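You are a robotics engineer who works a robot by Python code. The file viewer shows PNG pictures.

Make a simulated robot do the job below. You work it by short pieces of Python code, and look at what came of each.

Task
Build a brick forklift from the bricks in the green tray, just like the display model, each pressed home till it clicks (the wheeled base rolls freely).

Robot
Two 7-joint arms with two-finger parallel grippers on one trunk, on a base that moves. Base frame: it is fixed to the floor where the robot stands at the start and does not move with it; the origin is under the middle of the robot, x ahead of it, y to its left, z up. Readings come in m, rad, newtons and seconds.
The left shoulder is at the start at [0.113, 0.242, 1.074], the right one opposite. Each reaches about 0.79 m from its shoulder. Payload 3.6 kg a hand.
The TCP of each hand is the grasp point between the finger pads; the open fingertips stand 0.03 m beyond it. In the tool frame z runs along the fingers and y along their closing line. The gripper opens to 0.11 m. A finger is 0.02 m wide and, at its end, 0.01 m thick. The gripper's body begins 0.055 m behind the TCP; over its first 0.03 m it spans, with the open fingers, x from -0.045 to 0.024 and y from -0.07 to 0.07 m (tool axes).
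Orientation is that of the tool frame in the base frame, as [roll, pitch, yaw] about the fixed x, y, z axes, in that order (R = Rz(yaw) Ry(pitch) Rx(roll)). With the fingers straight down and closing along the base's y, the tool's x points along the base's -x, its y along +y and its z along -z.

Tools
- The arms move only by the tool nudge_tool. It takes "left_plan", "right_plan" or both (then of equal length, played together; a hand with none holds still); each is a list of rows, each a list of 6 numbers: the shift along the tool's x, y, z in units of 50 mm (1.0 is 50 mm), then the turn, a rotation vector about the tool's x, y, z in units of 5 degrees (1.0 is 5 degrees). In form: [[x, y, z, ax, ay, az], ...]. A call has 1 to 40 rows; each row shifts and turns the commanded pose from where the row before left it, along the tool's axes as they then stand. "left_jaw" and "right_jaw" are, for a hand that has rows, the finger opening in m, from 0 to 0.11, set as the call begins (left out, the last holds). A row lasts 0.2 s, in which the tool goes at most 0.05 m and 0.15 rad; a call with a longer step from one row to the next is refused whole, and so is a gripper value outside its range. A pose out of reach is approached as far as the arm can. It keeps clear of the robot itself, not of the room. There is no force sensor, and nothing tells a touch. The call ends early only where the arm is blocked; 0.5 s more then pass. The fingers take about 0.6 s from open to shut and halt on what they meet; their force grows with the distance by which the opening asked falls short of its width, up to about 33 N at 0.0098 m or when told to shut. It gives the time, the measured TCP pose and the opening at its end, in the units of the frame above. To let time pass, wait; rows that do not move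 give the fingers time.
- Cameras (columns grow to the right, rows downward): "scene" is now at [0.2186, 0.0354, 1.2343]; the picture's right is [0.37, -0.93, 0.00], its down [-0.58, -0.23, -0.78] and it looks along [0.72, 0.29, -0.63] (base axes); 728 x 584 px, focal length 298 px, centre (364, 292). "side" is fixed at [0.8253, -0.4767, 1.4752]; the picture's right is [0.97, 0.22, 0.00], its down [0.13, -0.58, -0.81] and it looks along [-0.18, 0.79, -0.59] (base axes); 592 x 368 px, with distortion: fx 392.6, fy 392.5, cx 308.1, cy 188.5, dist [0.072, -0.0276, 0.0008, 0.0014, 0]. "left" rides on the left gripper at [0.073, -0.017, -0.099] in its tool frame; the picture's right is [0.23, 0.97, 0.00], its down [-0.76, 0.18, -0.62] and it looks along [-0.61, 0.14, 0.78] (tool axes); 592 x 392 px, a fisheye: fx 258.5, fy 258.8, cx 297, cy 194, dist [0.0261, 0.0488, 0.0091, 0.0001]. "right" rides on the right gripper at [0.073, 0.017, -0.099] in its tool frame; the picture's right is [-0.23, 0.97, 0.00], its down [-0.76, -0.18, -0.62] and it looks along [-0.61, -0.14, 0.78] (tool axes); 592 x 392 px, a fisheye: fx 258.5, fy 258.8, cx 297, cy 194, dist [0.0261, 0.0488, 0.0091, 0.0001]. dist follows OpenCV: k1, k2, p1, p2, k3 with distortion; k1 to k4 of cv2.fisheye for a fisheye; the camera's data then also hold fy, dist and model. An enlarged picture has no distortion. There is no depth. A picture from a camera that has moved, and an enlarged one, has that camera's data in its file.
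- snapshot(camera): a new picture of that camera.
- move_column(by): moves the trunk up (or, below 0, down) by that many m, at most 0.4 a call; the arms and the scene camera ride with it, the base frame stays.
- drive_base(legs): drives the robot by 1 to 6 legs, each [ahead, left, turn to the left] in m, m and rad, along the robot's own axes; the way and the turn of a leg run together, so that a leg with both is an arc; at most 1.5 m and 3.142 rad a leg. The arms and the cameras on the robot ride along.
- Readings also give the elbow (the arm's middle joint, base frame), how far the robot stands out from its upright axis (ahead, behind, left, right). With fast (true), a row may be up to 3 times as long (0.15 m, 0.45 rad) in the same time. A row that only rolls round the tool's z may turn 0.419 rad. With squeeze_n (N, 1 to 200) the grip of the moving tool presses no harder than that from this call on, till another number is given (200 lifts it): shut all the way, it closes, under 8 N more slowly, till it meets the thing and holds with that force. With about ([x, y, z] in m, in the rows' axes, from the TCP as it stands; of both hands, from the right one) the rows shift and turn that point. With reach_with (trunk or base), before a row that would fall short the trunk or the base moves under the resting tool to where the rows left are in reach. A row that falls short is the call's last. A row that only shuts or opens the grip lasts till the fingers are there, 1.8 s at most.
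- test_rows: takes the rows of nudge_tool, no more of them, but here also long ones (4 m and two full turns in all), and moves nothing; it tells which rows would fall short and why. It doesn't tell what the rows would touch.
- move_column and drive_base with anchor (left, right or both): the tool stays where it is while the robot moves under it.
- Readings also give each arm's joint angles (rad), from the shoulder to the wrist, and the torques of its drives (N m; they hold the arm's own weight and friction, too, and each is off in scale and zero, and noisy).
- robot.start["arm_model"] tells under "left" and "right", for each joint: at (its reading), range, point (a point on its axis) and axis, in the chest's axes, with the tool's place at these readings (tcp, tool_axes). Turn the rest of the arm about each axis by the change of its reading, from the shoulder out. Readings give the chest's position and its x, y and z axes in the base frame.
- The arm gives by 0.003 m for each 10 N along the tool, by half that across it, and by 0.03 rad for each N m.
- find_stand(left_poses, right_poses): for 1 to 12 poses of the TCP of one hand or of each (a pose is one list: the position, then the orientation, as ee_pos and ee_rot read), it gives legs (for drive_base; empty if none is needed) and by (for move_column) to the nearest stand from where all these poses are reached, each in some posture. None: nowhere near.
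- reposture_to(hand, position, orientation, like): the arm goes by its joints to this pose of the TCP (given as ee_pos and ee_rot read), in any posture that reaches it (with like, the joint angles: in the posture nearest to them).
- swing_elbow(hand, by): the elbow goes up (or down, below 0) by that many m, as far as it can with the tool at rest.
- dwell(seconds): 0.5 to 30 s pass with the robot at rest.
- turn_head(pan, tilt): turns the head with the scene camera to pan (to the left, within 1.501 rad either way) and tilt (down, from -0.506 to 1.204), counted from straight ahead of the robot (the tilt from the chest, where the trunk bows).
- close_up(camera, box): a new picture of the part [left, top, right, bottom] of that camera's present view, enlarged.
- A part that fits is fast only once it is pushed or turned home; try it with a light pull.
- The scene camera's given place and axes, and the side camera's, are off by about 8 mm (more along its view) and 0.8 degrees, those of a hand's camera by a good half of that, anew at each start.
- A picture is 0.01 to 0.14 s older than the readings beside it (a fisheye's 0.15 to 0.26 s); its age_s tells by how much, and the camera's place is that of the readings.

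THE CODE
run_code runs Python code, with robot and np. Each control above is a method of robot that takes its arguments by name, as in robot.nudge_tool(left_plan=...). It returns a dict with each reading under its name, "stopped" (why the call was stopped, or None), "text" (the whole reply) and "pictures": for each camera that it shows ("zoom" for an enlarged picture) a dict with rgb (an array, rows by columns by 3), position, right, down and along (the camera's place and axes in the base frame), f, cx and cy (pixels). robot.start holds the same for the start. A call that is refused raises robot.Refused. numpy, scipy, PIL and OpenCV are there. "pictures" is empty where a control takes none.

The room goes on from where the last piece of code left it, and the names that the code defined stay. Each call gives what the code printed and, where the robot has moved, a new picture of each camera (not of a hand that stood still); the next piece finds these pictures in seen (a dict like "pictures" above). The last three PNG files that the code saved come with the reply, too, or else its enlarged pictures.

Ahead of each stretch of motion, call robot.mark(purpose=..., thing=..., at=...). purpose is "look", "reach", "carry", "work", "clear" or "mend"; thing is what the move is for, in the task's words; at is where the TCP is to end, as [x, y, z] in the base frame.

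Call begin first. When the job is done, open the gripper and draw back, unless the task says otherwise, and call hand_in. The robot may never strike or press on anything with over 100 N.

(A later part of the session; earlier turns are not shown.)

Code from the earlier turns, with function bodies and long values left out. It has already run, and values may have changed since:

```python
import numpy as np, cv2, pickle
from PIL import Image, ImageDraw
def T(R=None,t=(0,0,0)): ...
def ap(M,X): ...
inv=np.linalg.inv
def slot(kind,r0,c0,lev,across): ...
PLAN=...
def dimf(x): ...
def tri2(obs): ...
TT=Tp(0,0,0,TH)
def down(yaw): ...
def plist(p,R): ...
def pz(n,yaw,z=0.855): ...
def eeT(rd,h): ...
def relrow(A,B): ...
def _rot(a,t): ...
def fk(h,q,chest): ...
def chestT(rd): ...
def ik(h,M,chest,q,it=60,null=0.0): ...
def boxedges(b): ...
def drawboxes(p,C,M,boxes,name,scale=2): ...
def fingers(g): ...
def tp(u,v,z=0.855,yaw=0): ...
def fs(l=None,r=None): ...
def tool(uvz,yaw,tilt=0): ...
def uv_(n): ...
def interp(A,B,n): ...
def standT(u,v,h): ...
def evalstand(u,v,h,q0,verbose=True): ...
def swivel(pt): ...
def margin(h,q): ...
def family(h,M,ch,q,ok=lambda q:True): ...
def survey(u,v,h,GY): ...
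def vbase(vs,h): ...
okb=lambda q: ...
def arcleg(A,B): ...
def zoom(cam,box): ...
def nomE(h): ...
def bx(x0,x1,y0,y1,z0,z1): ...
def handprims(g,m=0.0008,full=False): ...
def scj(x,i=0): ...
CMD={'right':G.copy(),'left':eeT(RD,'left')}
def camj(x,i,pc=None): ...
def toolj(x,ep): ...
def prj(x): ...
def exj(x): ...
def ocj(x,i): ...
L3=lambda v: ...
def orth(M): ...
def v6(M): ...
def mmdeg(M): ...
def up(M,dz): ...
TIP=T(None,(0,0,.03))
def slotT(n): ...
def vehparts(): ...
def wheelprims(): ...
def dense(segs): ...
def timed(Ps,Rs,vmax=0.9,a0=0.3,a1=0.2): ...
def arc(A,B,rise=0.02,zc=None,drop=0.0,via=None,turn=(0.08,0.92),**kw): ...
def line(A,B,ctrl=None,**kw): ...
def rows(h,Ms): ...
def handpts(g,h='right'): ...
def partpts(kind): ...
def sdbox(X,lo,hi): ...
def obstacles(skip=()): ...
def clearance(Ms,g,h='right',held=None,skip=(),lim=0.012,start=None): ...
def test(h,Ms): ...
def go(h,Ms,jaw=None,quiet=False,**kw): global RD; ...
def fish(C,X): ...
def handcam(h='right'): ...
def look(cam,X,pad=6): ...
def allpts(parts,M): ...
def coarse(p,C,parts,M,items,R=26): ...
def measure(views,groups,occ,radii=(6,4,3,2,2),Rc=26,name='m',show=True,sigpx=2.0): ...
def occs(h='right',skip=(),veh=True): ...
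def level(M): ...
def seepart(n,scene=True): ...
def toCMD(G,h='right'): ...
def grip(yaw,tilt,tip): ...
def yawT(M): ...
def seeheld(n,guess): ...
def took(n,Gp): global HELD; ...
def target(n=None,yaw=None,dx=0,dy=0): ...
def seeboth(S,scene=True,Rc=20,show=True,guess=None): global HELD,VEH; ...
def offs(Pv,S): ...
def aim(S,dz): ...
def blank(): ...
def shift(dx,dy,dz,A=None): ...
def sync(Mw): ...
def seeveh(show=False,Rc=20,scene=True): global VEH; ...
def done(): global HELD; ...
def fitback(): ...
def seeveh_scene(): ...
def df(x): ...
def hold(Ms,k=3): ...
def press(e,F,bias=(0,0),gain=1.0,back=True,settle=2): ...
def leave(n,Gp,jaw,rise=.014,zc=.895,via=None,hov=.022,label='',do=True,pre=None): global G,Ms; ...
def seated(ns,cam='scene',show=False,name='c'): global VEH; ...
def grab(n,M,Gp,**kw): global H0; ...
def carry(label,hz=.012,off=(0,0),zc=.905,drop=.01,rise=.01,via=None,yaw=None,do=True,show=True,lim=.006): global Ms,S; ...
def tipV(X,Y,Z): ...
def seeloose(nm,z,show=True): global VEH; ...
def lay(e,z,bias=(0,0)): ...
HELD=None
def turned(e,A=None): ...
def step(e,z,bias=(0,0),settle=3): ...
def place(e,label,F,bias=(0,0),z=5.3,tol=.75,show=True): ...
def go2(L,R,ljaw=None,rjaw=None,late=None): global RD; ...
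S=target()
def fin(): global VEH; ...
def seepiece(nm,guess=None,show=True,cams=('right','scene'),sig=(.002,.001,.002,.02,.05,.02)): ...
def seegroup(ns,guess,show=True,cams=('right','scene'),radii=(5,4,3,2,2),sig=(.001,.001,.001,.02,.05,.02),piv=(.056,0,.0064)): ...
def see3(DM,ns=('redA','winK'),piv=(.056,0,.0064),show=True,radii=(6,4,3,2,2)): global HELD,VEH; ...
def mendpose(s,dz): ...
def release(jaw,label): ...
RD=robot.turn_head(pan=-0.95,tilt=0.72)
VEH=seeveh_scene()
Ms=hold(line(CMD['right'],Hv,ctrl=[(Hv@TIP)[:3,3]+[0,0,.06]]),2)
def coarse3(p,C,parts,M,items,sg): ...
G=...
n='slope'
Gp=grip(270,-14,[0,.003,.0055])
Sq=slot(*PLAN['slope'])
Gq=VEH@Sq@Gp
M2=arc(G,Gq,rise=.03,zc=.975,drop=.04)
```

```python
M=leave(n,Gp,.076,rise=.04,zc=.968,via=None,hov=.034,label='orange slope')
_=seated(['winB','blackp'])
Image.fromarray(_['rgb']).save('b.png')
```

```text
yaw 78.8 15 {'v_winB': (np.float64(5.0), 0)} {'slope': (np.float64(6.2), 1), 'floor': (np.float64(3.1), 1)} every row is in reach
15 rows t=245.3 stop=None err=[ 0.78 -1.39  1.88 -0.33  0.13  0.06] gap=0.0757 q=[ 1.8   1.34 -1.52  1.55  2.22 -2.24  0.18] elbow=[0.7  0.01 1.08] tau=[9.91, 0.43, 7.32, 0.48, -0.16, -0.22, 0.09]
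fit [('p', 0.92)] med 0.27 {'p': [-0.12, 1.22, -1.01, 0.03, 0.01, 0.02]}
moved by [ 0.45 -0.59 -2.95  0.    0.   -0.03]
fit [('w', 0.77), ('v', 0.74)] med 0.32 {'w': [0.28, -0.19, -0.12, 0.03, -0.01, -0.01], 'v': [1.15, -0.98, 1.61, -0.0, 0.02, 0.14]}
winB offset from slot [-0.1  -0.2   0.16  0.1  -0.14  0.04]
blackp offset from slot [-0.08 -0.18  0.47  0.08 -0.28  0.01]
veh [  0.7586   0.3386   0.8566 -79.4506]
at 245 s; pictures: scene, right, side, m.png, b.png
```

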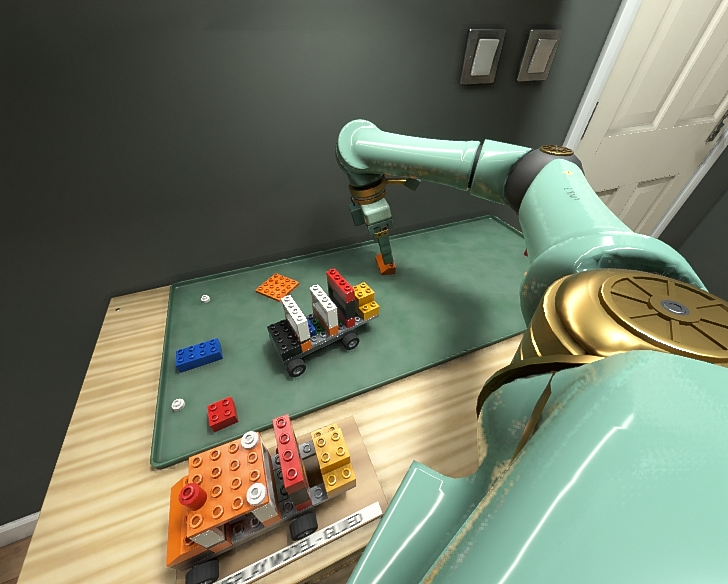

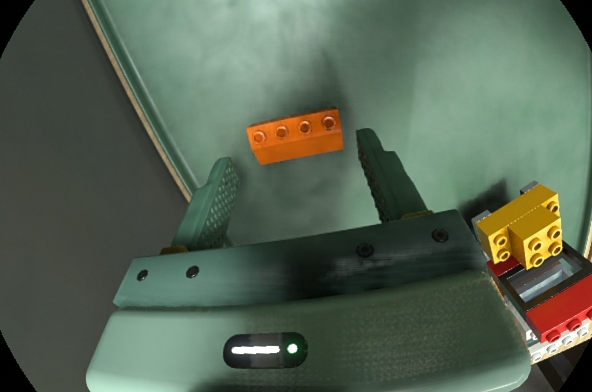

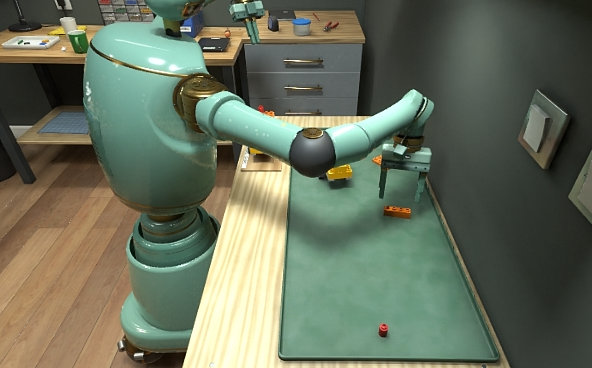

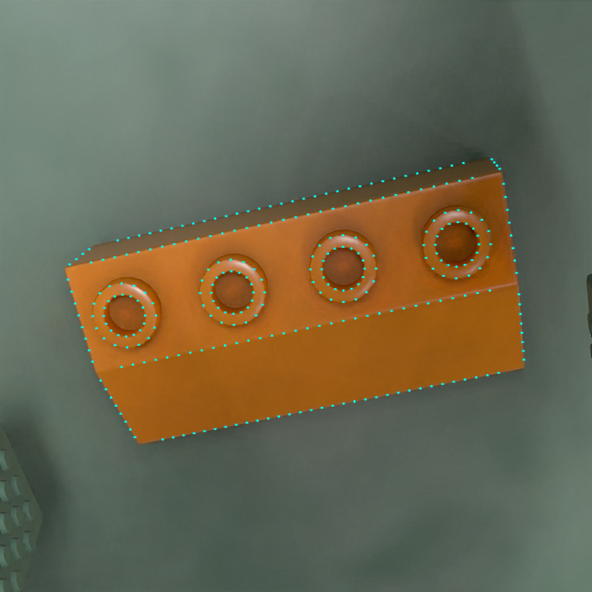

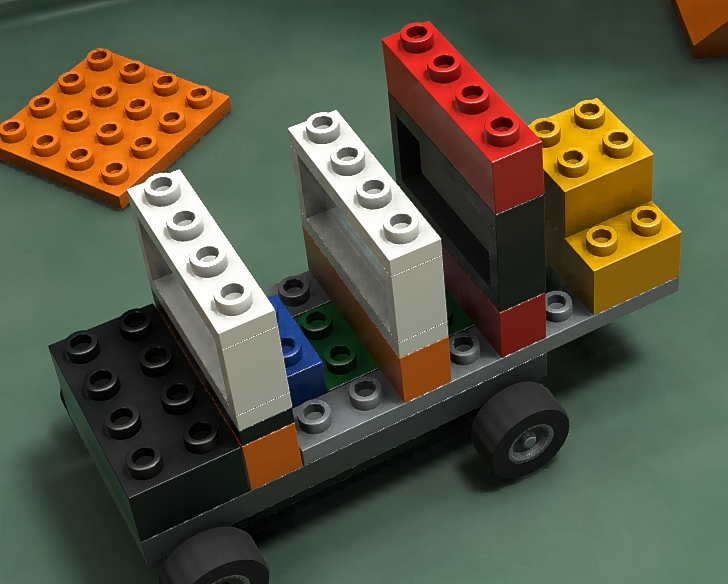

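```python
grab(n,M,Gp)
e=carry('orange slope',hz=.010,off=(-.004,0),zc=.975,drop=.05,rise=.03,via=ap(TT,[.83,.36,0]),do=False)
print(np.round([list(ap(inv(VEH),(m@HELD[1])[:3,3])*1000)+[yawT(m)] for m in Ms],1))
print({k:(round(float(v[0]),1),v[1]) for k,v in clearance(Ms,RD['right_finger_gap'],held=HELD,lim=.02).items()})
```

```text
2 rows t=247.7 stop=None err=[ 0.7   0.26  1.6  -0.14  0.28  0.09] gap=0.0627 q=[ 1.7   1.36 -1.52  1.55  2.11 -2.08  0.08] elbow=[0.7  0.01 1.07] tau=[10.13, 1.17, 6.99, -0.14, -0.08, -0.31, 0.12]
fit [('h', 0.83)] med 0.34 {'h': [0.04, 0.28, 1.31, 0.11, -0.11, -0.09]}
in hand off [ 0.04  0.28  1.31  0.11 -0.11 -0.09]
yaw 100.6 18 {'v_black24.s': (np.float64(5.8), 14), 'v_blackp': (np.float64(5.8), 14), 'v_winB': (np.float64(4.6), 12)} every row is in reach
NOT MOVED
[[233.6 117.9 -25.2  78.7]
 [233.6 117.9  -1.4  78.7]
 [226.2 117.5  35.9  78.7]
 [200.  115.5  71.2  79.7]
 [161.9 111.7  93.2  82.2]
 [119.7 106.1 105.3  85.5]
 [ 76.5  98.7 111.4  89.1]
 [ 33.3  88.8 113.8  92.8]
 [ -8.8  75.1 114.3  96.1]
 [-47.3  53.5 114.   98.8]
 [-62.2  16.3 106.8 100.6]
 [-52.   -0.   78.9 100.6]
 [-52.   -0.   52.7 100.6]
 [-52.   -0.   36.2 100.6]
 [-52.   -0.   29.2 100.6]
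 [-52.   -0.   29.2 100.6]
 [-52.   -0.   29.2 100.6]
 [-52.   -0.   29.2 100.6]]
{'v_orA': (11.0, 14), 'v_orA.s': (9.5, 14), 'v_black24': (10.0, 14), 'v_black24.s': (5.8, 14), 'v_blackp': (5.8, 14), 'v_blackp.s': (7.6, 14), 'v_winB': (4.6, 12), 'v_winB.s': (7.6, 13), 'floor': (7.5, 0)}
at 248 s; pictures: scene, right, side, 633_zoom.png
```

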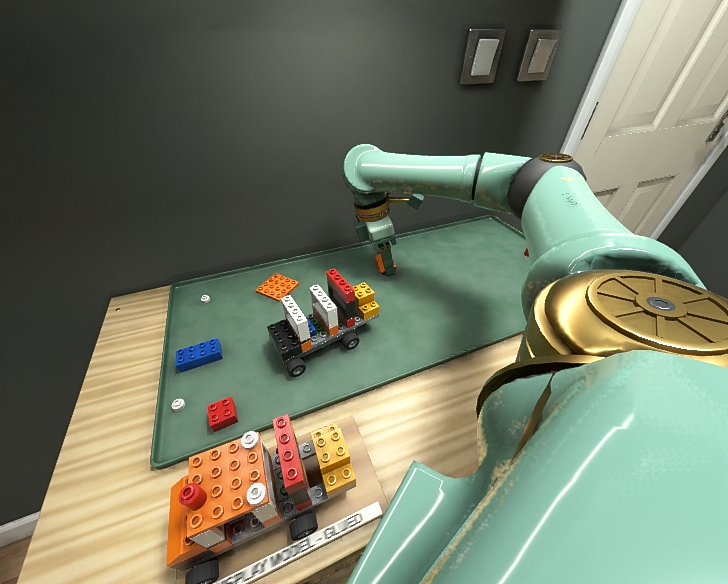

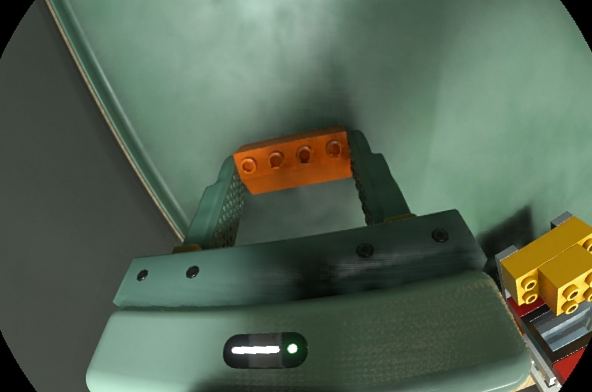

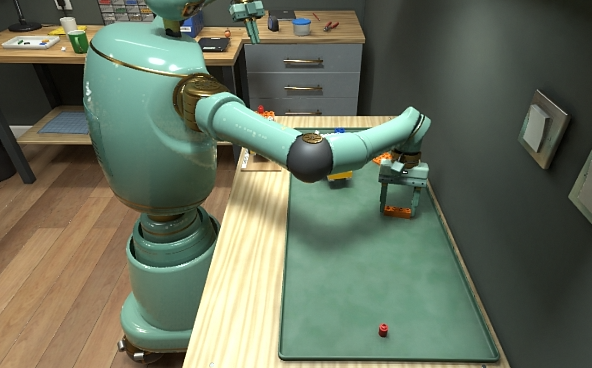

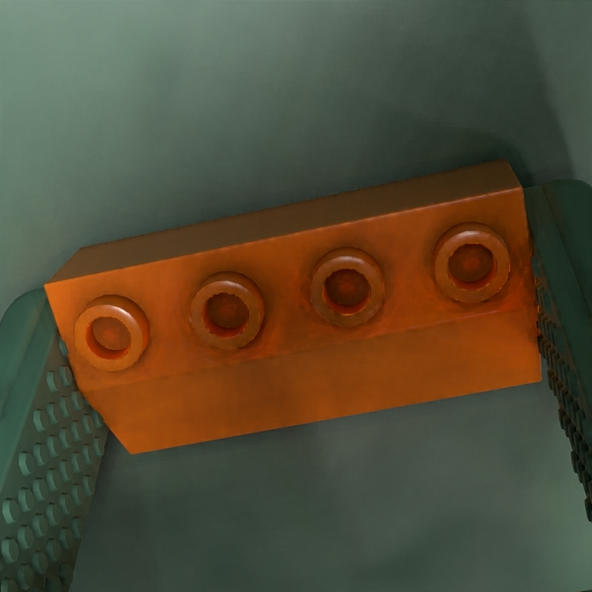

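```python
e=carry('orange slope',hz=.010,off=(-.005,0),zc=.972,drop=.05,rise=.03,via=ap(TT,[.83,.36,0]))
```

```text
yaw 100.6 18 {'v_black24.s': (np.float64(5.8), 14), 'v_winB': (np.float64(5.6), 12)} every row is in reach
18 rows t=251.4 stop=None err=[ 0.98  0.2   2.74 -0.31  0.2  -0.18] gap=0.0627 q=[ 2.09  0.82 -1.79  2.04  2.45 -2.12  0.73] elbow=[0.76 0.15 1.13] tau=[13.19, -0.88, 6.54, -0.88, 0.08, -0.22, 0.11]
fit [('v', 0.86), ('h', 0.93), ('scene', 0.84)] med 0.35 {'v': [0.15, 1.89, 0.26, 0.13, -0.16, -0.07], 'h': [0.02, -0.06, 0.08, -0.06, -0.06, 0.04]}
offset from slot [-4.8  -1.12 12.72 -0.5   0.02 -0.07]
at 251 s; pictures: scene, right, side, m.png
```

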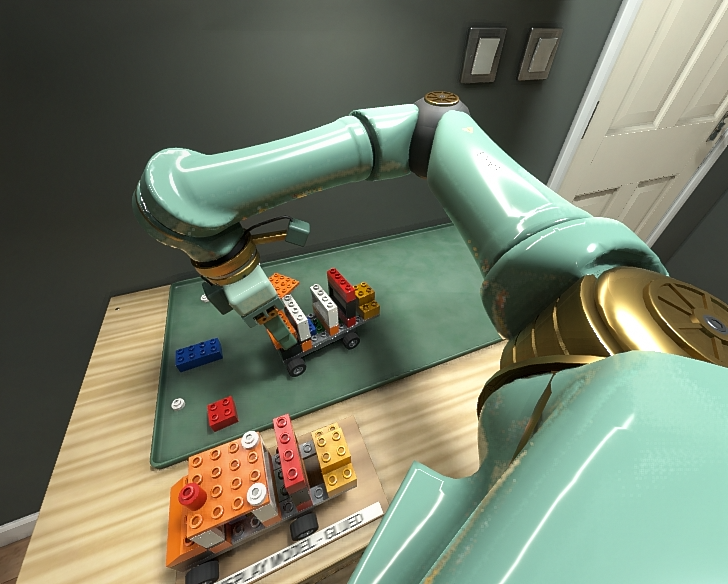

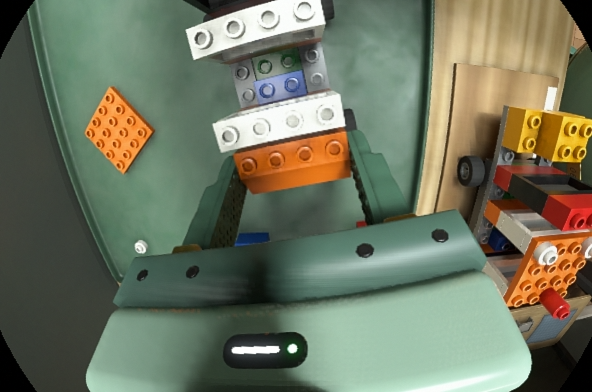

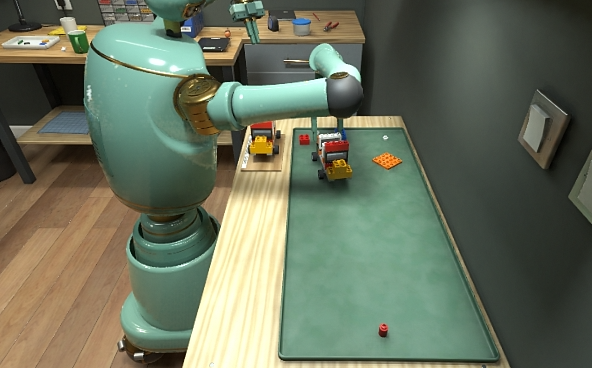

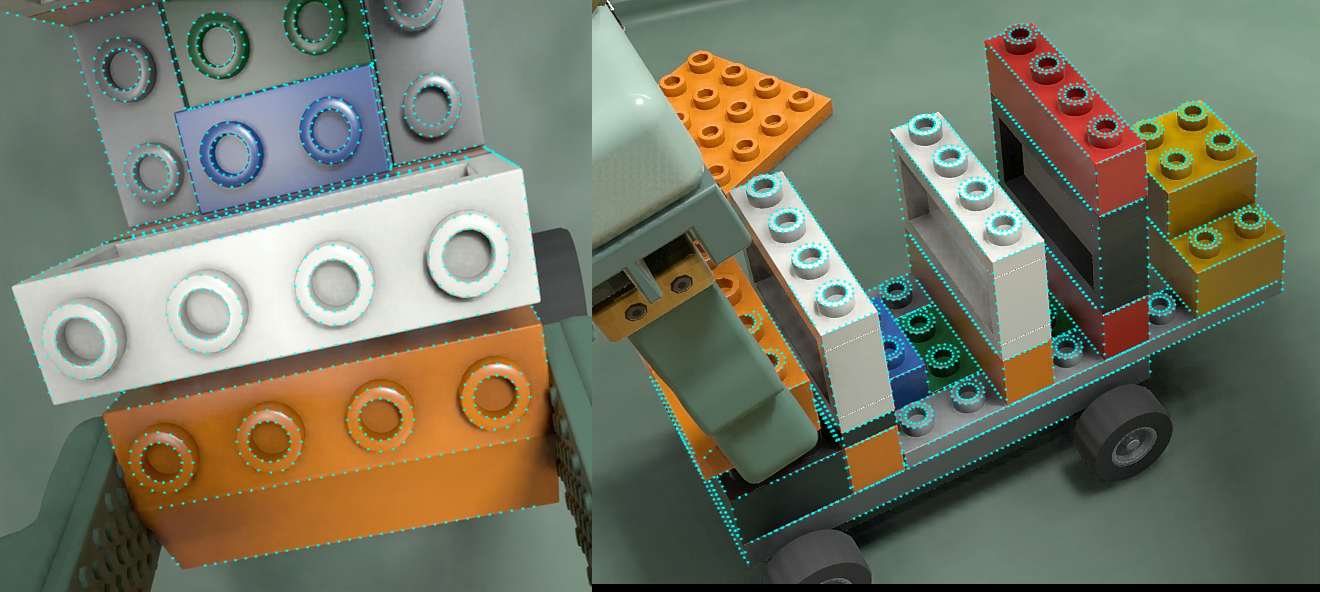

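```python
e=place(e,'orange slope',25,bias=(-.4,0),z=5.8)
```

```text
6 rows t=252.7 stop=None err=[ 1.18  0.41  1.06 -0.05  0.18 -0.19] gap=0.0627 q=[ 2.08  0.84 -1.79  2.05  2.42 -2.12  0.72] elbow=[0.76 0.15 1.12] tau=[12.62, -1.76, 6.81, -0.79, 0.02, -0.18, 0.09]
fit [('v', 0.85), ('h', 0.87), ('scene', 0.8)] med 0.35 {'v': [-0.78, -0.57, -2.28, -0.03, 0.08, -0.03], 'h': [-0.05, -0.09, -0.09, -0.13, -0.04, 0.02]}
offset from slot [ 0.05  0.92  6.13  0.17  0.23 -0.08]
12 rows t=255.2 stop=None err=[ 0.03 -0.78  3.19  0.08 -0.13 -0.11] gap=0.0627 q=[ 2.06  0.84 -1.79  2.06  2.39 -2.1   0.72] elbow=[0.76 0.15 1.12] tau=[11.67, -1.14, 6.34, -0.91, 0.06, -0.28, 0.02]
fit [('v', 0.85), ('h', 0.81), ('scene', 0.83)] med 0.38 {'v': [0.54, -1.15, 1.53, 0.13, -0.06, 0.08], 'h': [-0.05, -0.08, 0.25, -0.04, -0.14, 0.0]}
offset from slot [-0.02  0.11 -0.01  0.28  0.2  -0.09]
at 255 s; pictures: scene, right, side, m.png
```

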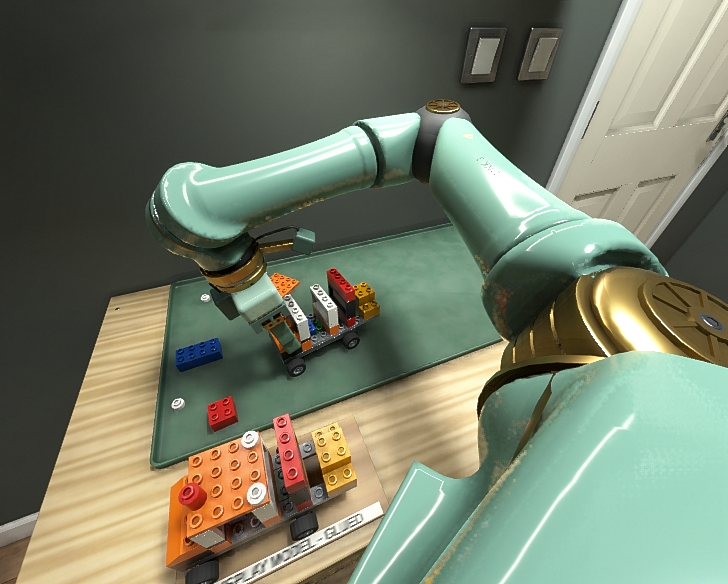

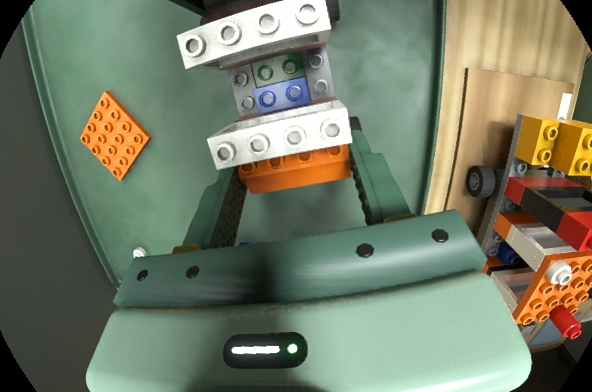

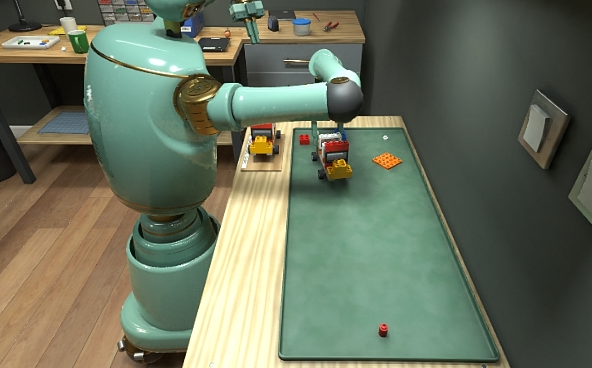

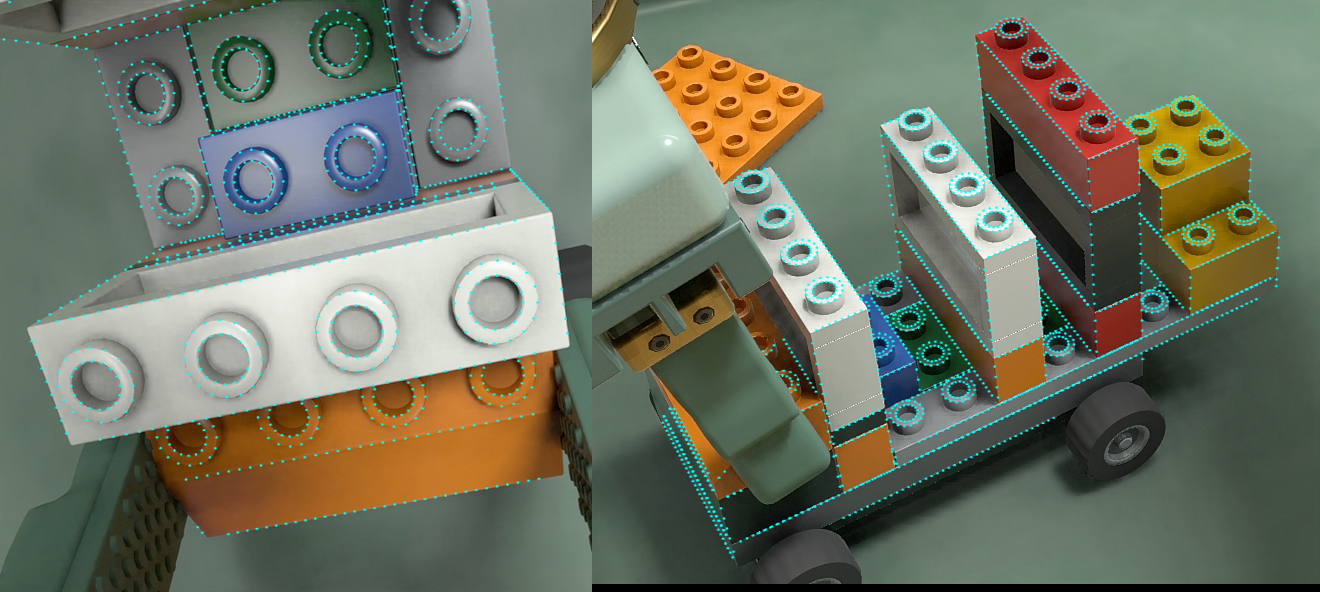

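```python
release(.078,'orange slope');fin()
n='roof'
for y in [180,90]:
    Gp=grip(y,0,[0,0,.0015])
    M=leave(n,Gp,.078,rise=.035,zc=.945,via=None,hov=.028,label='orange roof plate',do=False)
    print(np.round([list(ap(inv(TT),(m@TIP)[:3,3]))+[yawT(m)] for m in Ms],3))
    print({k:(round(float(v[0]),1),v[1]) for k,v in clearance(Ms+[G],.078,lim=.03).items()})
```

```text
gap 0.0777
yaw 129.8 13 {'v_winB': (np.float64(3.0), 2), 'v_winB.s': (np.float64(7.1), 2), 'v_slope': (np.float64(6.7), 0)} {'roof': (np.float64(7.2), 1), 'floor': (np.float64(1.5), 1)} every row is in reach
[[  0.751   0.384   0.885 100.485]
 [  0.751   0.384   0.908 100.485]
 [  0.767   0.383   0.938 101.107]
 [  0.808   0.38    0.945 107.307]
 [  0.843   0.378   0.945 114.082]
 [  0.877   0.376   0.944 120.795]
 [  0.911   0.373   0.929 127.13 ]
 [  0.926   0.372   0.899 129.778]
 [  0.93    0.372   0.875 129.849]
 [  0.931   0.372   0.86  129.849]
 [  0.931   0.372   0.853 129.849]
 [  0.931   0.372   0.853 129.849]
 [  0.931   0.372   0.853 129.849]]
{'roof': (7.2, 13), 'roof.s': (10.2, 13), 'v_base': (28.0, 0), 'v_base.s': (25.0, 0), 'v_orA': (15.0, 0), 'v_orA.s': (14.8, 0), 'v_black24': (10.4, 0), 'v_black24.s': (10.4, 0), 'v_blackp': (10.1, 0), 'v_blackp.s': (12.2, 0), 'v_winB': (3.0, 2), 'v_winB.s': (7.1, 2), 'v_slope': (6.7, 0), 'v_slope.s': (9.7, 1), 'floor': (1.5, 13)}
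yaw 39.8 16 {'v_winB': (np.float64(3.9), 2), 'v_winB.s': (np.float64(6.9), 2), 'v_slope': (np.float64(6.7), 0)} {'roof': (np.float64(7.2), 1), 'floor': (np.float64(1.5), 1)} every row is in reach
[[  0.751   0.384   0.885 100.485]
 [  0.751   0.384   0.91  100.485]
 [  0.77    0.383   0.939  98.5  ]
 [  0.796   0.381   0.944  90.837]
 [  0.816   0.38    0.945  83.24 ]
 [  0.835   0.378   0.945  75.695]
 [  0.854   0.377   0.945  68.187]
 [  0.872   0.376   0.944  60.701]
 [  0.891   0.375   0.941  53.222]
 [  0.91    0.373   0.93   45.837]
 [  0.925   0.372   0.903  40.311]
 [  0.93    0.372   0.877  39.849]
 [  0.931   0.372   0.86   39.849]
 [  0.931   0.372   0.853  39.849]
 [  0.931   0.372   0.853  39.849]
 [  0.931   0.372   0.853  39.849]]
{'roof': (7.2, 16), 'roof.s': (10.2, 16), 'v_base': (28.6, 0), 'v_base.s': (25.5, 0), 'v_orA': (15.6, 0), 'v_orA.s': (15.1, 0), 'v_black24': (10.9, 0), 'v_black24.s': (10.6, 0), 'v_blackp': (10.5, 0), 'v_blackp.s': (12.3, 0), 'v_winB': (3.9, 2), 'v_winB.s': (6.9, 2), 'v_slope': (6.7, 0), 'v_slope.s': (9.7, 1), 'floor': (1.5, 16)}
at 256 s; pictures: scene, right, side
```

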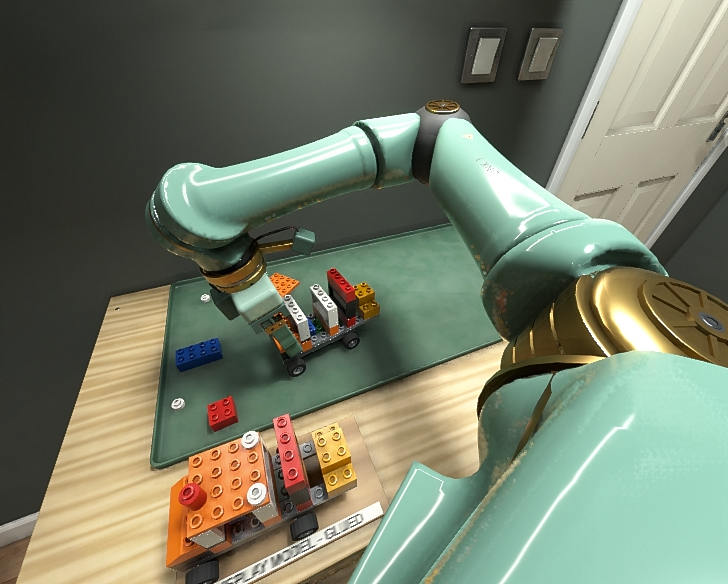

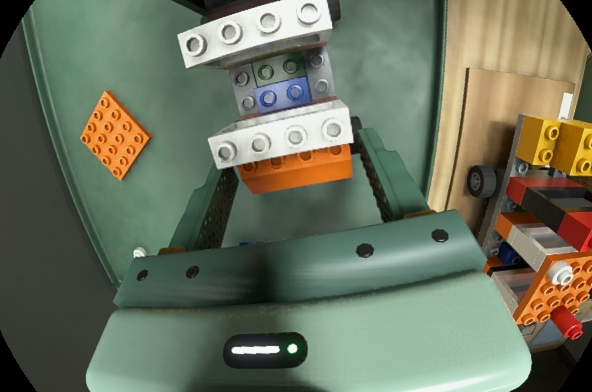

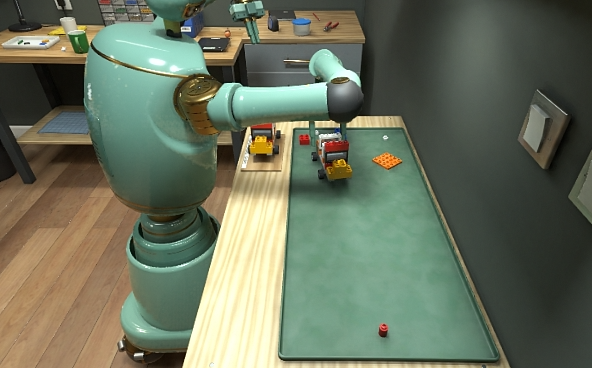

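```python
Gp=grip(180,0,[0,0,.0012])
for via in [[.80,.42,0],[.78,.43,0]]:
    M=leave(n,Gp,.078,rise=.035,zc=.945,via=ap(TT,via),hov=.028,label='orange roof plate',do=False)
    print(np.round([list(ap(inv(TT),(m@TIP)[:3,3]))+[yawT(m)] for m in Ms],3))
    D=[x for a,b in zip([CMD['right']]+Ms[:6],Ms[:7]) for x in [T(a[:3,:3],a[:3,3]*(1-t)+b[:3,3]*t) for t in (.33,.66,1)]]
    print({k:(round(float(v[0]),1),v[1]) for k,v in clearance(D,.078,lim=.012).items()})
```

```text
yaw 129.8 13 {'v_winB': (np.float64(7.8), 0), 'v_slope': (np.float64(6.7), 0)} {'roof': (np.float64(7.2), 1), 'floor': (np.float64(1.2), 1)} every row is in reach
[[  0.751   0.384   0.885 100.485]
 [  0.751   0.384   0.908 100.485]
 [  0.754   0.401   0.939 100.938]
 [  0.79    0.42    0.945 106.392]
 [  0.831   0.415   0.944 113.234]
 [  0.867   0.403   0.94  120.044]
 [  0.901   0.387   0.924 126.373]
 [  0.922   0.377   0.899 129.546]
 [  0.929   0.373   0.875 129.849]
 [  0.931   0.372   0.859 129.849]
 [  0.931   0.372   0.853 129.849]
 [  0.931   0.372   0.853 129.849]
 [  0.931   0.372   0.853 129.849]]
{'v_orA': (10.4, 0), 'v_black24': (7.0, 0), 'v_black24.s': (9.7, 0), 'v_blackp': (7.9, 0), 'v_blackp.s': (12.0, 0), 'v_winB': (7.8, 0), 'v_slope': (6.7, 0), 'v_slope.s': (9.7, 4)}
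yaw 129.8 13 {'v_winB': (np.float64(7.8), 0), 'v_slope': (np.float64(6.7), 0)} {'roof': (np.float64(7.2), 1), 'floor': (np.float64(1.2), 1)} every row is in reach
[[  0.751   0.384   0.885 100.485]
 [  0.751   0.384   0.91  100.485]
 [  0.745   0.405   0.94  101.133]
 [  0.775   0.43    0.945 106.306]
 [  0.818   0.422   0.944 112.995]
 [  0.858   0.407   0.939 119.971]
 [  0.895   0.391   0.924 126.17 ]
 [  0.919   0.378   0.9   129.452]
 [  0.928   0.373   0.876 129.849]
 [  0.931   0.372   0.86  129.849]
 [  0.931   0.372   0.853 129.849]
 [  0.931   0.372   0.853 129.849]
 [  0.931   0.372   0.853 129.849]]
{'v_orA': (10.5, 0), 'v_black24': (7.0, 0), 'v_black24.s': (9.7, 0), 'v_blackp': (7.9, 0), 'v_blackp.s': (12.0, 0), 'v_winB': (7.8, 0), 'v_slope': (6.7, 0), 'v_slope.s': (9.7, 4)}
at 256 s; pictures: scene, side
```

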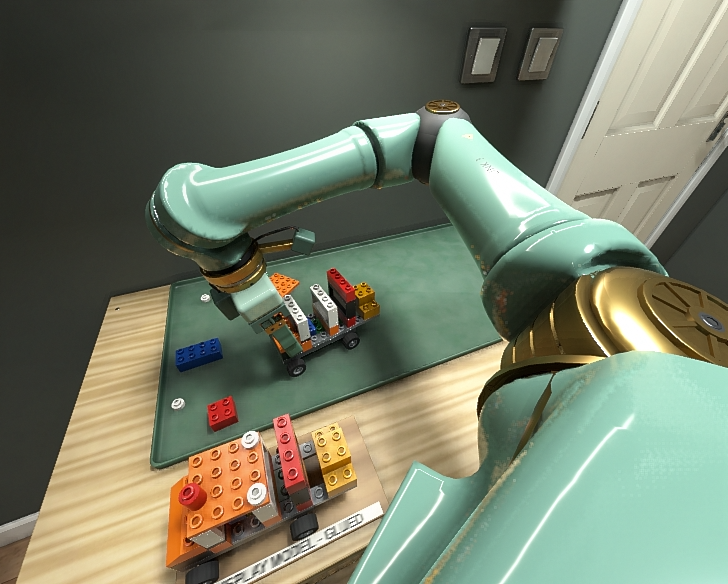

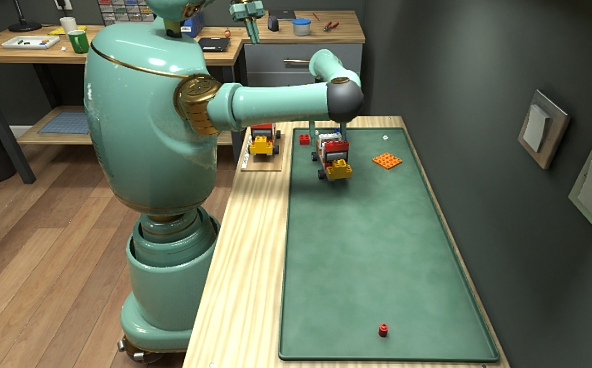

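```python
M=leave(n,Gp,.078,rise=.035,zc=.945,via=ap(TT,[.80,.42,0]),hov=.028,label='orange roof plate')
try:
    _=seated(['slope','winB'])
    Image.fromarray(_['rgb']).save('b.png')
except Exception as ex: print(ex)
```

```text
yaw 129.8 13 {'v_winB': (np.float64(7.8), 0), 'v_slope': (np.float64(6.7), 0)} {'roof': (np.float64(7.2), 1), 'floor': (np.float64(1.2), 1)} every row is in reach
13 rows t=258.6 stop=None err=[ 2.23 -0.34  2.88 -0.37  0.42 -0.06] gap=0.0777 q=[ 1.69  0.88 -1.33  1.39  2.16 -2.08 -0.51] elbow=[0.76 0.14 1.05] tau=[15.42, 0.56, 7.1, 0.73, 0.01, -0.06, 0.06]
fit [('p', 0.91)] med 0.26 {'p': [1.04, 1.72, 0.8, -0.04, -0.01, -0.08]}
moved by [-0.81  1.23 -2.07  0.    0.   -0.02]
fit [('w', 0.67), ('v', 0.76)] med 0.32 {'w': [0.48, -0.19, -0.11, 0.03, -0.01, -0.01], 'v': [0.63, 0.51, 1.56, 0.03, 0.04, -0.12]}
slope offset from slot [ 0.04 -0.24  0.11  0.11 -0.02  0.04]
winB offset from slot [-0.01 -0.23  0.07  0.12 -0.18  0.08]
veh [  0.7586   0.339    0.8565 -79.4537]
at 259 s; pictures: scene, right, side, m.png, b.png
```

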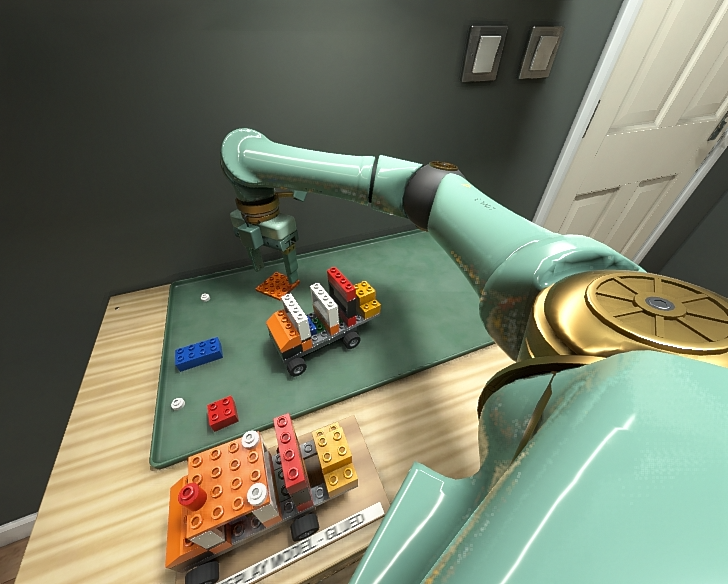

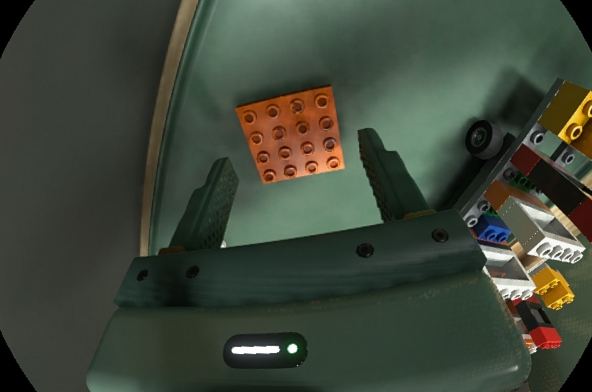

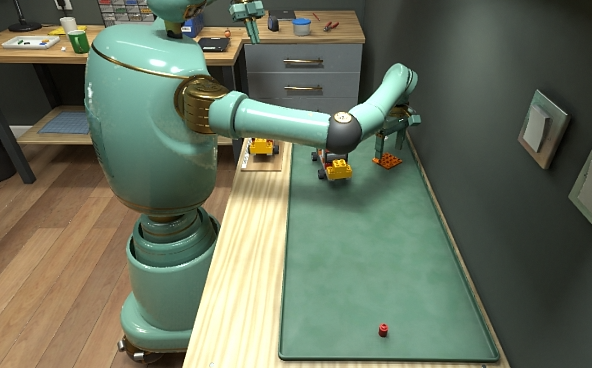

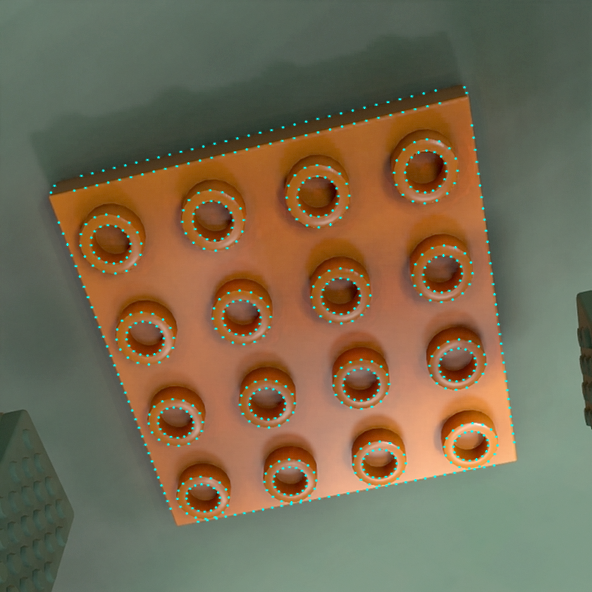

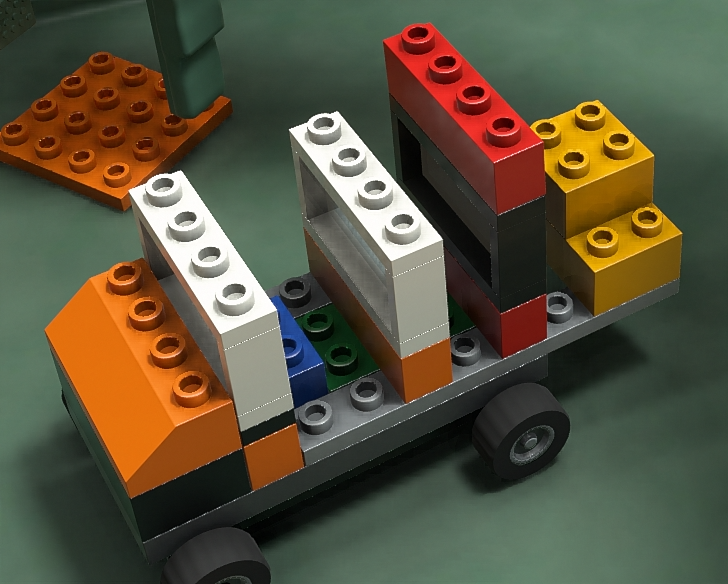

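```python
r=robot.close_up(camera='scene',box=[150,400,380,584]);a=r['pictures']['zoom']['rgb']
Image.fromarray(a).save('a.png')
r=robot.close_up(camera='right',box=[440,70,592,360]);b=r['pictures']['zoom']['rgb']
Image.fromarray(b).save('b.png')
print(PLAN)
```

```text
{'black24': ('b24', 0, 0, 0, 1), 'slope': ('slope', 0, 0, 3, 1), 'orA': ('b14', 2, 0, 0, 1), 'blackp': ('p14', 2, 0, 3, 1), 'winA': ('win', 5, 0, 4, 1), 'greyA': ('p18', 3, 3, 0, 0), 'greyB': ('p18', 3, 0, 0, 0), 'orB': ('b14', 5, 0, 1, 1), 'winB': ('win', 2, 0, 4, 1), 'roof': ('p44', 2, 0, 10, 0), 'redA': ('b14', 7, 0, 1, 1), 'winK': ('win', 7, 0, 4, 1), 'redB': ('b14', 7, 0, 10, 1), 'yel24': ('b24', 9, 0, 1, 1), 'yel22': ('b22', 9, 1, 4, 0), 'rpA': ('rp', 5, 0, 11, 0), 'rpB': ('rp', 5, 3, 11, 0), 'rb': ('rb', 2, 1, 11, 0), 'green': ('p24', 4, 1, 0, 0), 'blue12': ('b12', 3, 1, 0, 1)}
at 259 s; pictures: a.png, b.png
```

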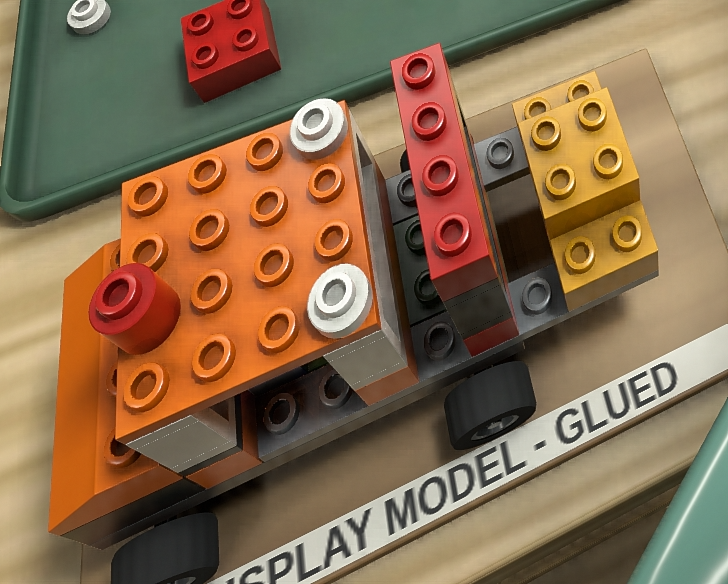

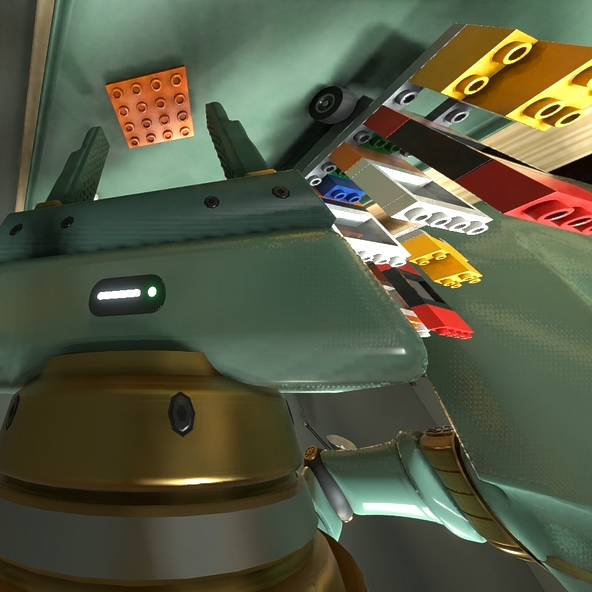

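```python
Gp=grip(180,0,[0,0,.0012])
grab(n,M,Gp)
e=carry('orange roof plate',hz=.010,off=(-.001,0),zc=.958,drop=.012,rise=.03,via=None,do=False)
print(np.round([list(ap(inv(VEH),(m@HELD[1])[:3,3])*1000)+[yawT(m)] for m in Ms],1))
print({k:(round(float(v[0]),1),v[1]) for k,v in clearance(Ms,RD['right_finger_gap'],held=HELD,lim=.02).items()})
```

```text
2 rows t=260.8 stop=None err=[ 0.66  0.59  2.05 -0.1   0.15 -0.04] gap=0.0625 q=[ 1.61  0.88 -1.31  1.39  2.07 -1.99 -0.56] elbow=[0.76 0.14 1.03] tau=[15.45, 2.42, 6.79, 1.29, 0.13, -0.11, 0.14]
fit [('h', 0.88)] med 0.27 {'h': [-0.01, -0.07, 1.54, -1.08, 0.05, 0.08]}
in hand off [-0.01 -0.07  1.54 -1.08  0.05  0.08]
yaw 100.5 14 {} every row is in reach
NOT MOVED
[[ -2.3 176.  -24.5 129.8]
 [ -2.3 176.   -2.2 129.8]
 [ -2.3 174.1  33.8 129.8]
 [ -2.2 162.7  75.  127.7]
 [ -2.  130.6  98.9 121.2]
 [ -1.7  94.9 101.8 113.8]
 [ -1.4  58.4 101.7 106.7]
 [ -1.2  25.7 100.1 101.8]
 [ -1.    3.3  93.1 100.5]
 [ -1.    0.   79.5 100.5]
 [ -1.    0.   74.  100.5]
 [ -1.    0.   74.  100.5]
 [ -1.    0.   74.  100.5]
 [ -1.    0.   74.  100.5]]
{'v_winA': (10.0, 10), 'v_winA.s': (6.1, 10), 'v_redB': (17.6, 9), 'v_winB': (10.0, 10), 'v_winB.s': (6.5, 10), 'floor': (7.4, 0)}
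at 261 s; pictures: scene, right, side, 670_zoom.png
```

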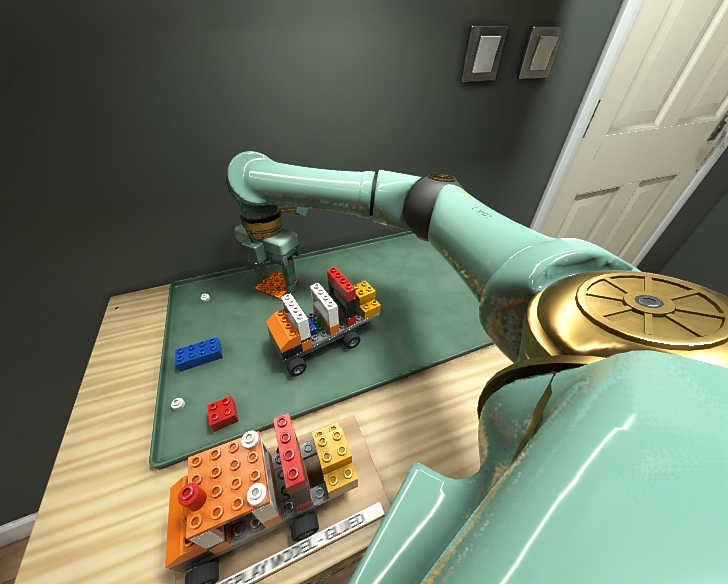

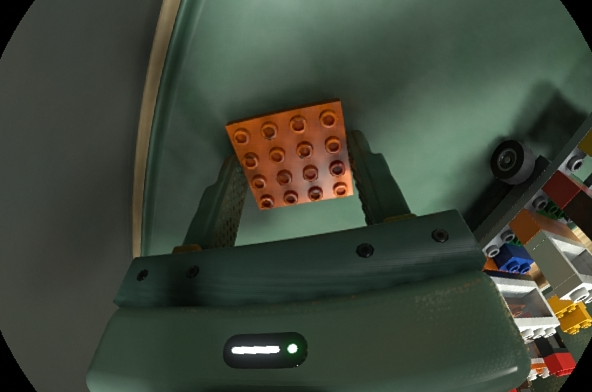

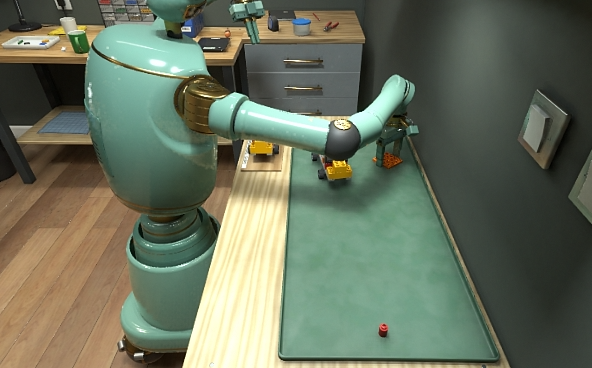

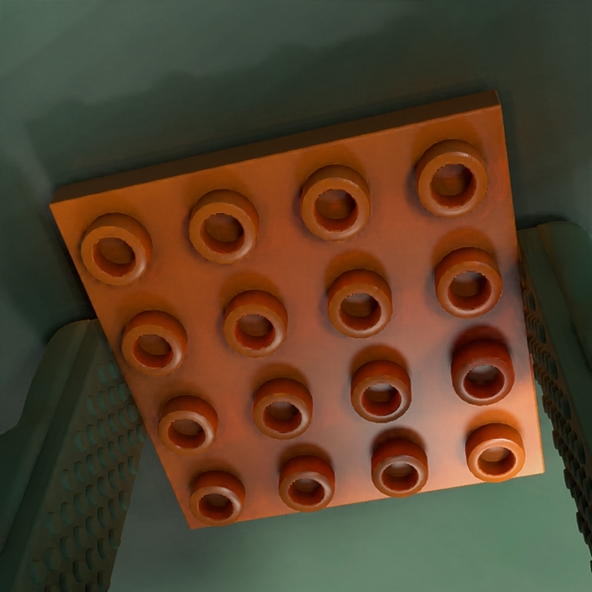

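```python
e=carry('orange roof plate',hz=.010,off=(-.001,0),zc=.958,drop=.012,rise=.03,via=None)
```

```text
yaw 100.5 14 {} every row is in reach
14 rows t=263.8 stop=None err=[ 1.31  0.45  3.95 -0.36  0.24  0.1 ] gap=0.0625 q=[ 2.08  1.16 -1.56  2.17  2.49 -2.11  0.55] elbow=[0.73 0.05 1.11] tau=[10.29, -1.51, 6.6, -0.96, 0.09, -0.11, 0.09]
fit [('v', 0.85), ('h', 0.48), ('scene', 0.67)] med 0.38 {'v': [-0.19, 0.88, -0.28, 0.01, -0.21, 0.19], 'h': [0.35, -0.04, -3.3, 0.49, -0.25, 0.17]}
offset from slot [ 0.06  0.26 10.94  0.12 -0.27  0.08]
at 264 s; pictures: scene, right, side, m.png
```

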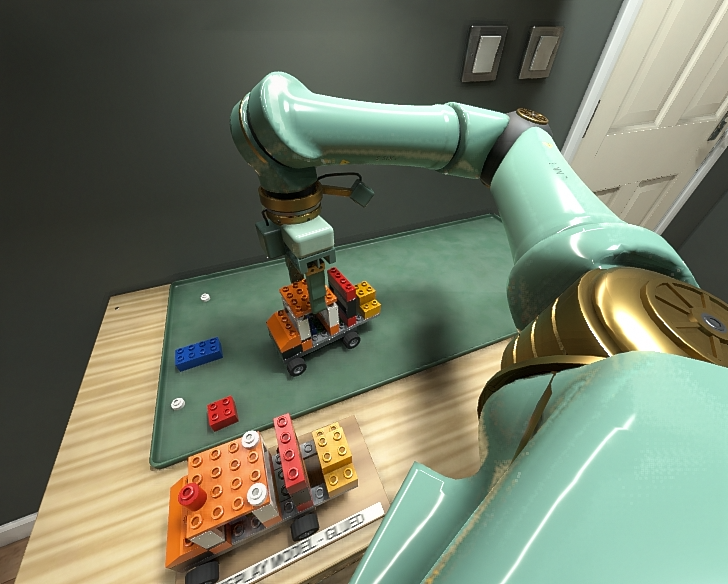

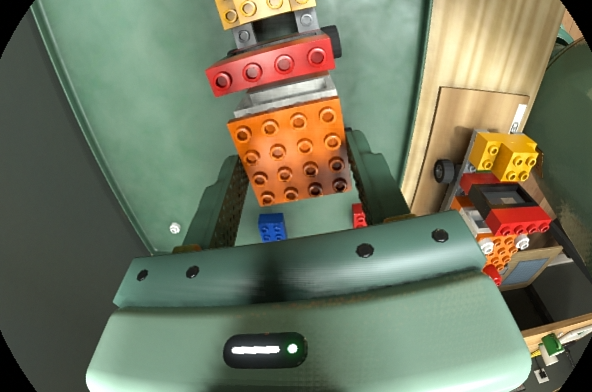

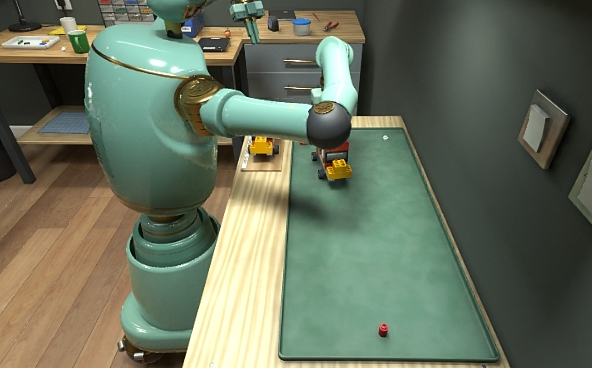

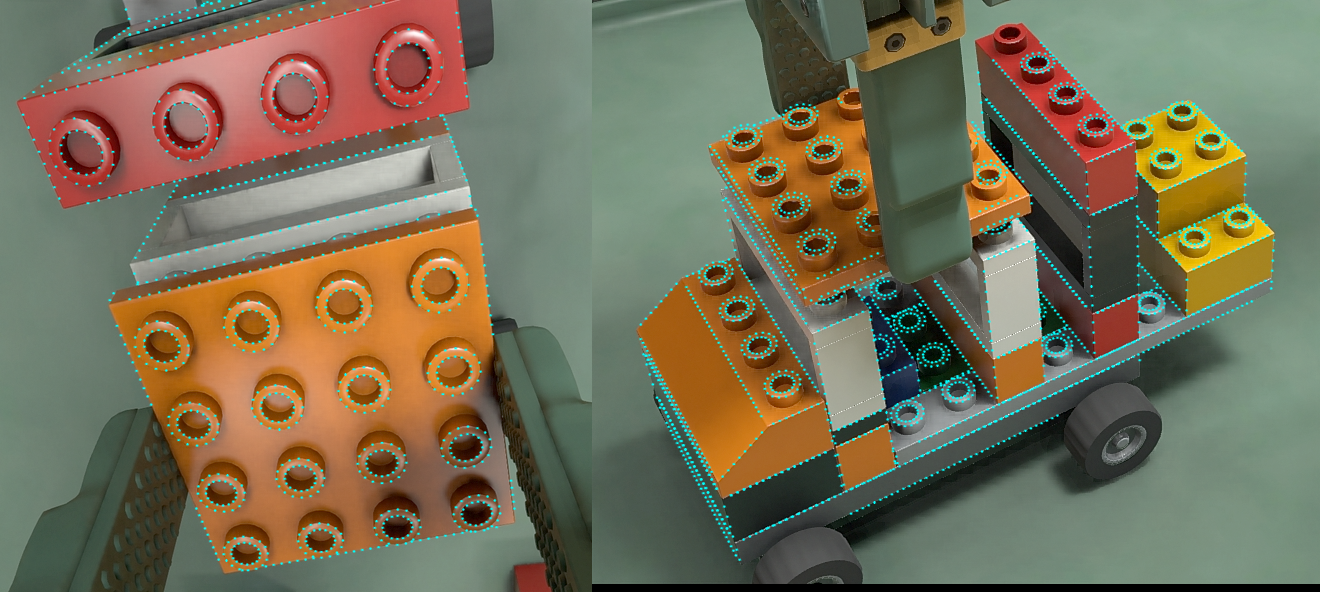

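```python
H0=HELD[1].copy();e=seeboth(S,show=False);H0=HELD[1].copy();e=seeboth(S);print(np.round(HELD[1],4))
```

```text
fit [('v', 0.87), ('h', 0.93), ('scene', 0.78)] med 0.32 {'v': [0.16, 0.04, 0.78, 0.0, 0.01, -0.17], 'h': [-0.3, 0.12, -0.51, 0.34, 0.1, -0.06]}
offset from slot [-0.41  0.34  9.64  0.46 -0.19  0.19]
fit [('v', 0.88), ('h', 0.93), ('scene', 0.82)] med 0.31 {'v': [-0.0, 0.01, -0.02, 0.01, -0.0, -0.0], 'h': [-0.03, 0.02, -0.05, 0.09, 0.02, -0.02]}
offset from slot [-0.43  0.36  9.61  0.54 -0.16  0.17]
[[ 1.     -0.0028 -0.0014  0.    ]
 [-0.0028 -1.     -0.003   0.    ]
 [-0.0014  0.003  -1.      0.0335]
 [ 0.      0.      0.      1.    ]]
at 264 s; pictures: m.png
```

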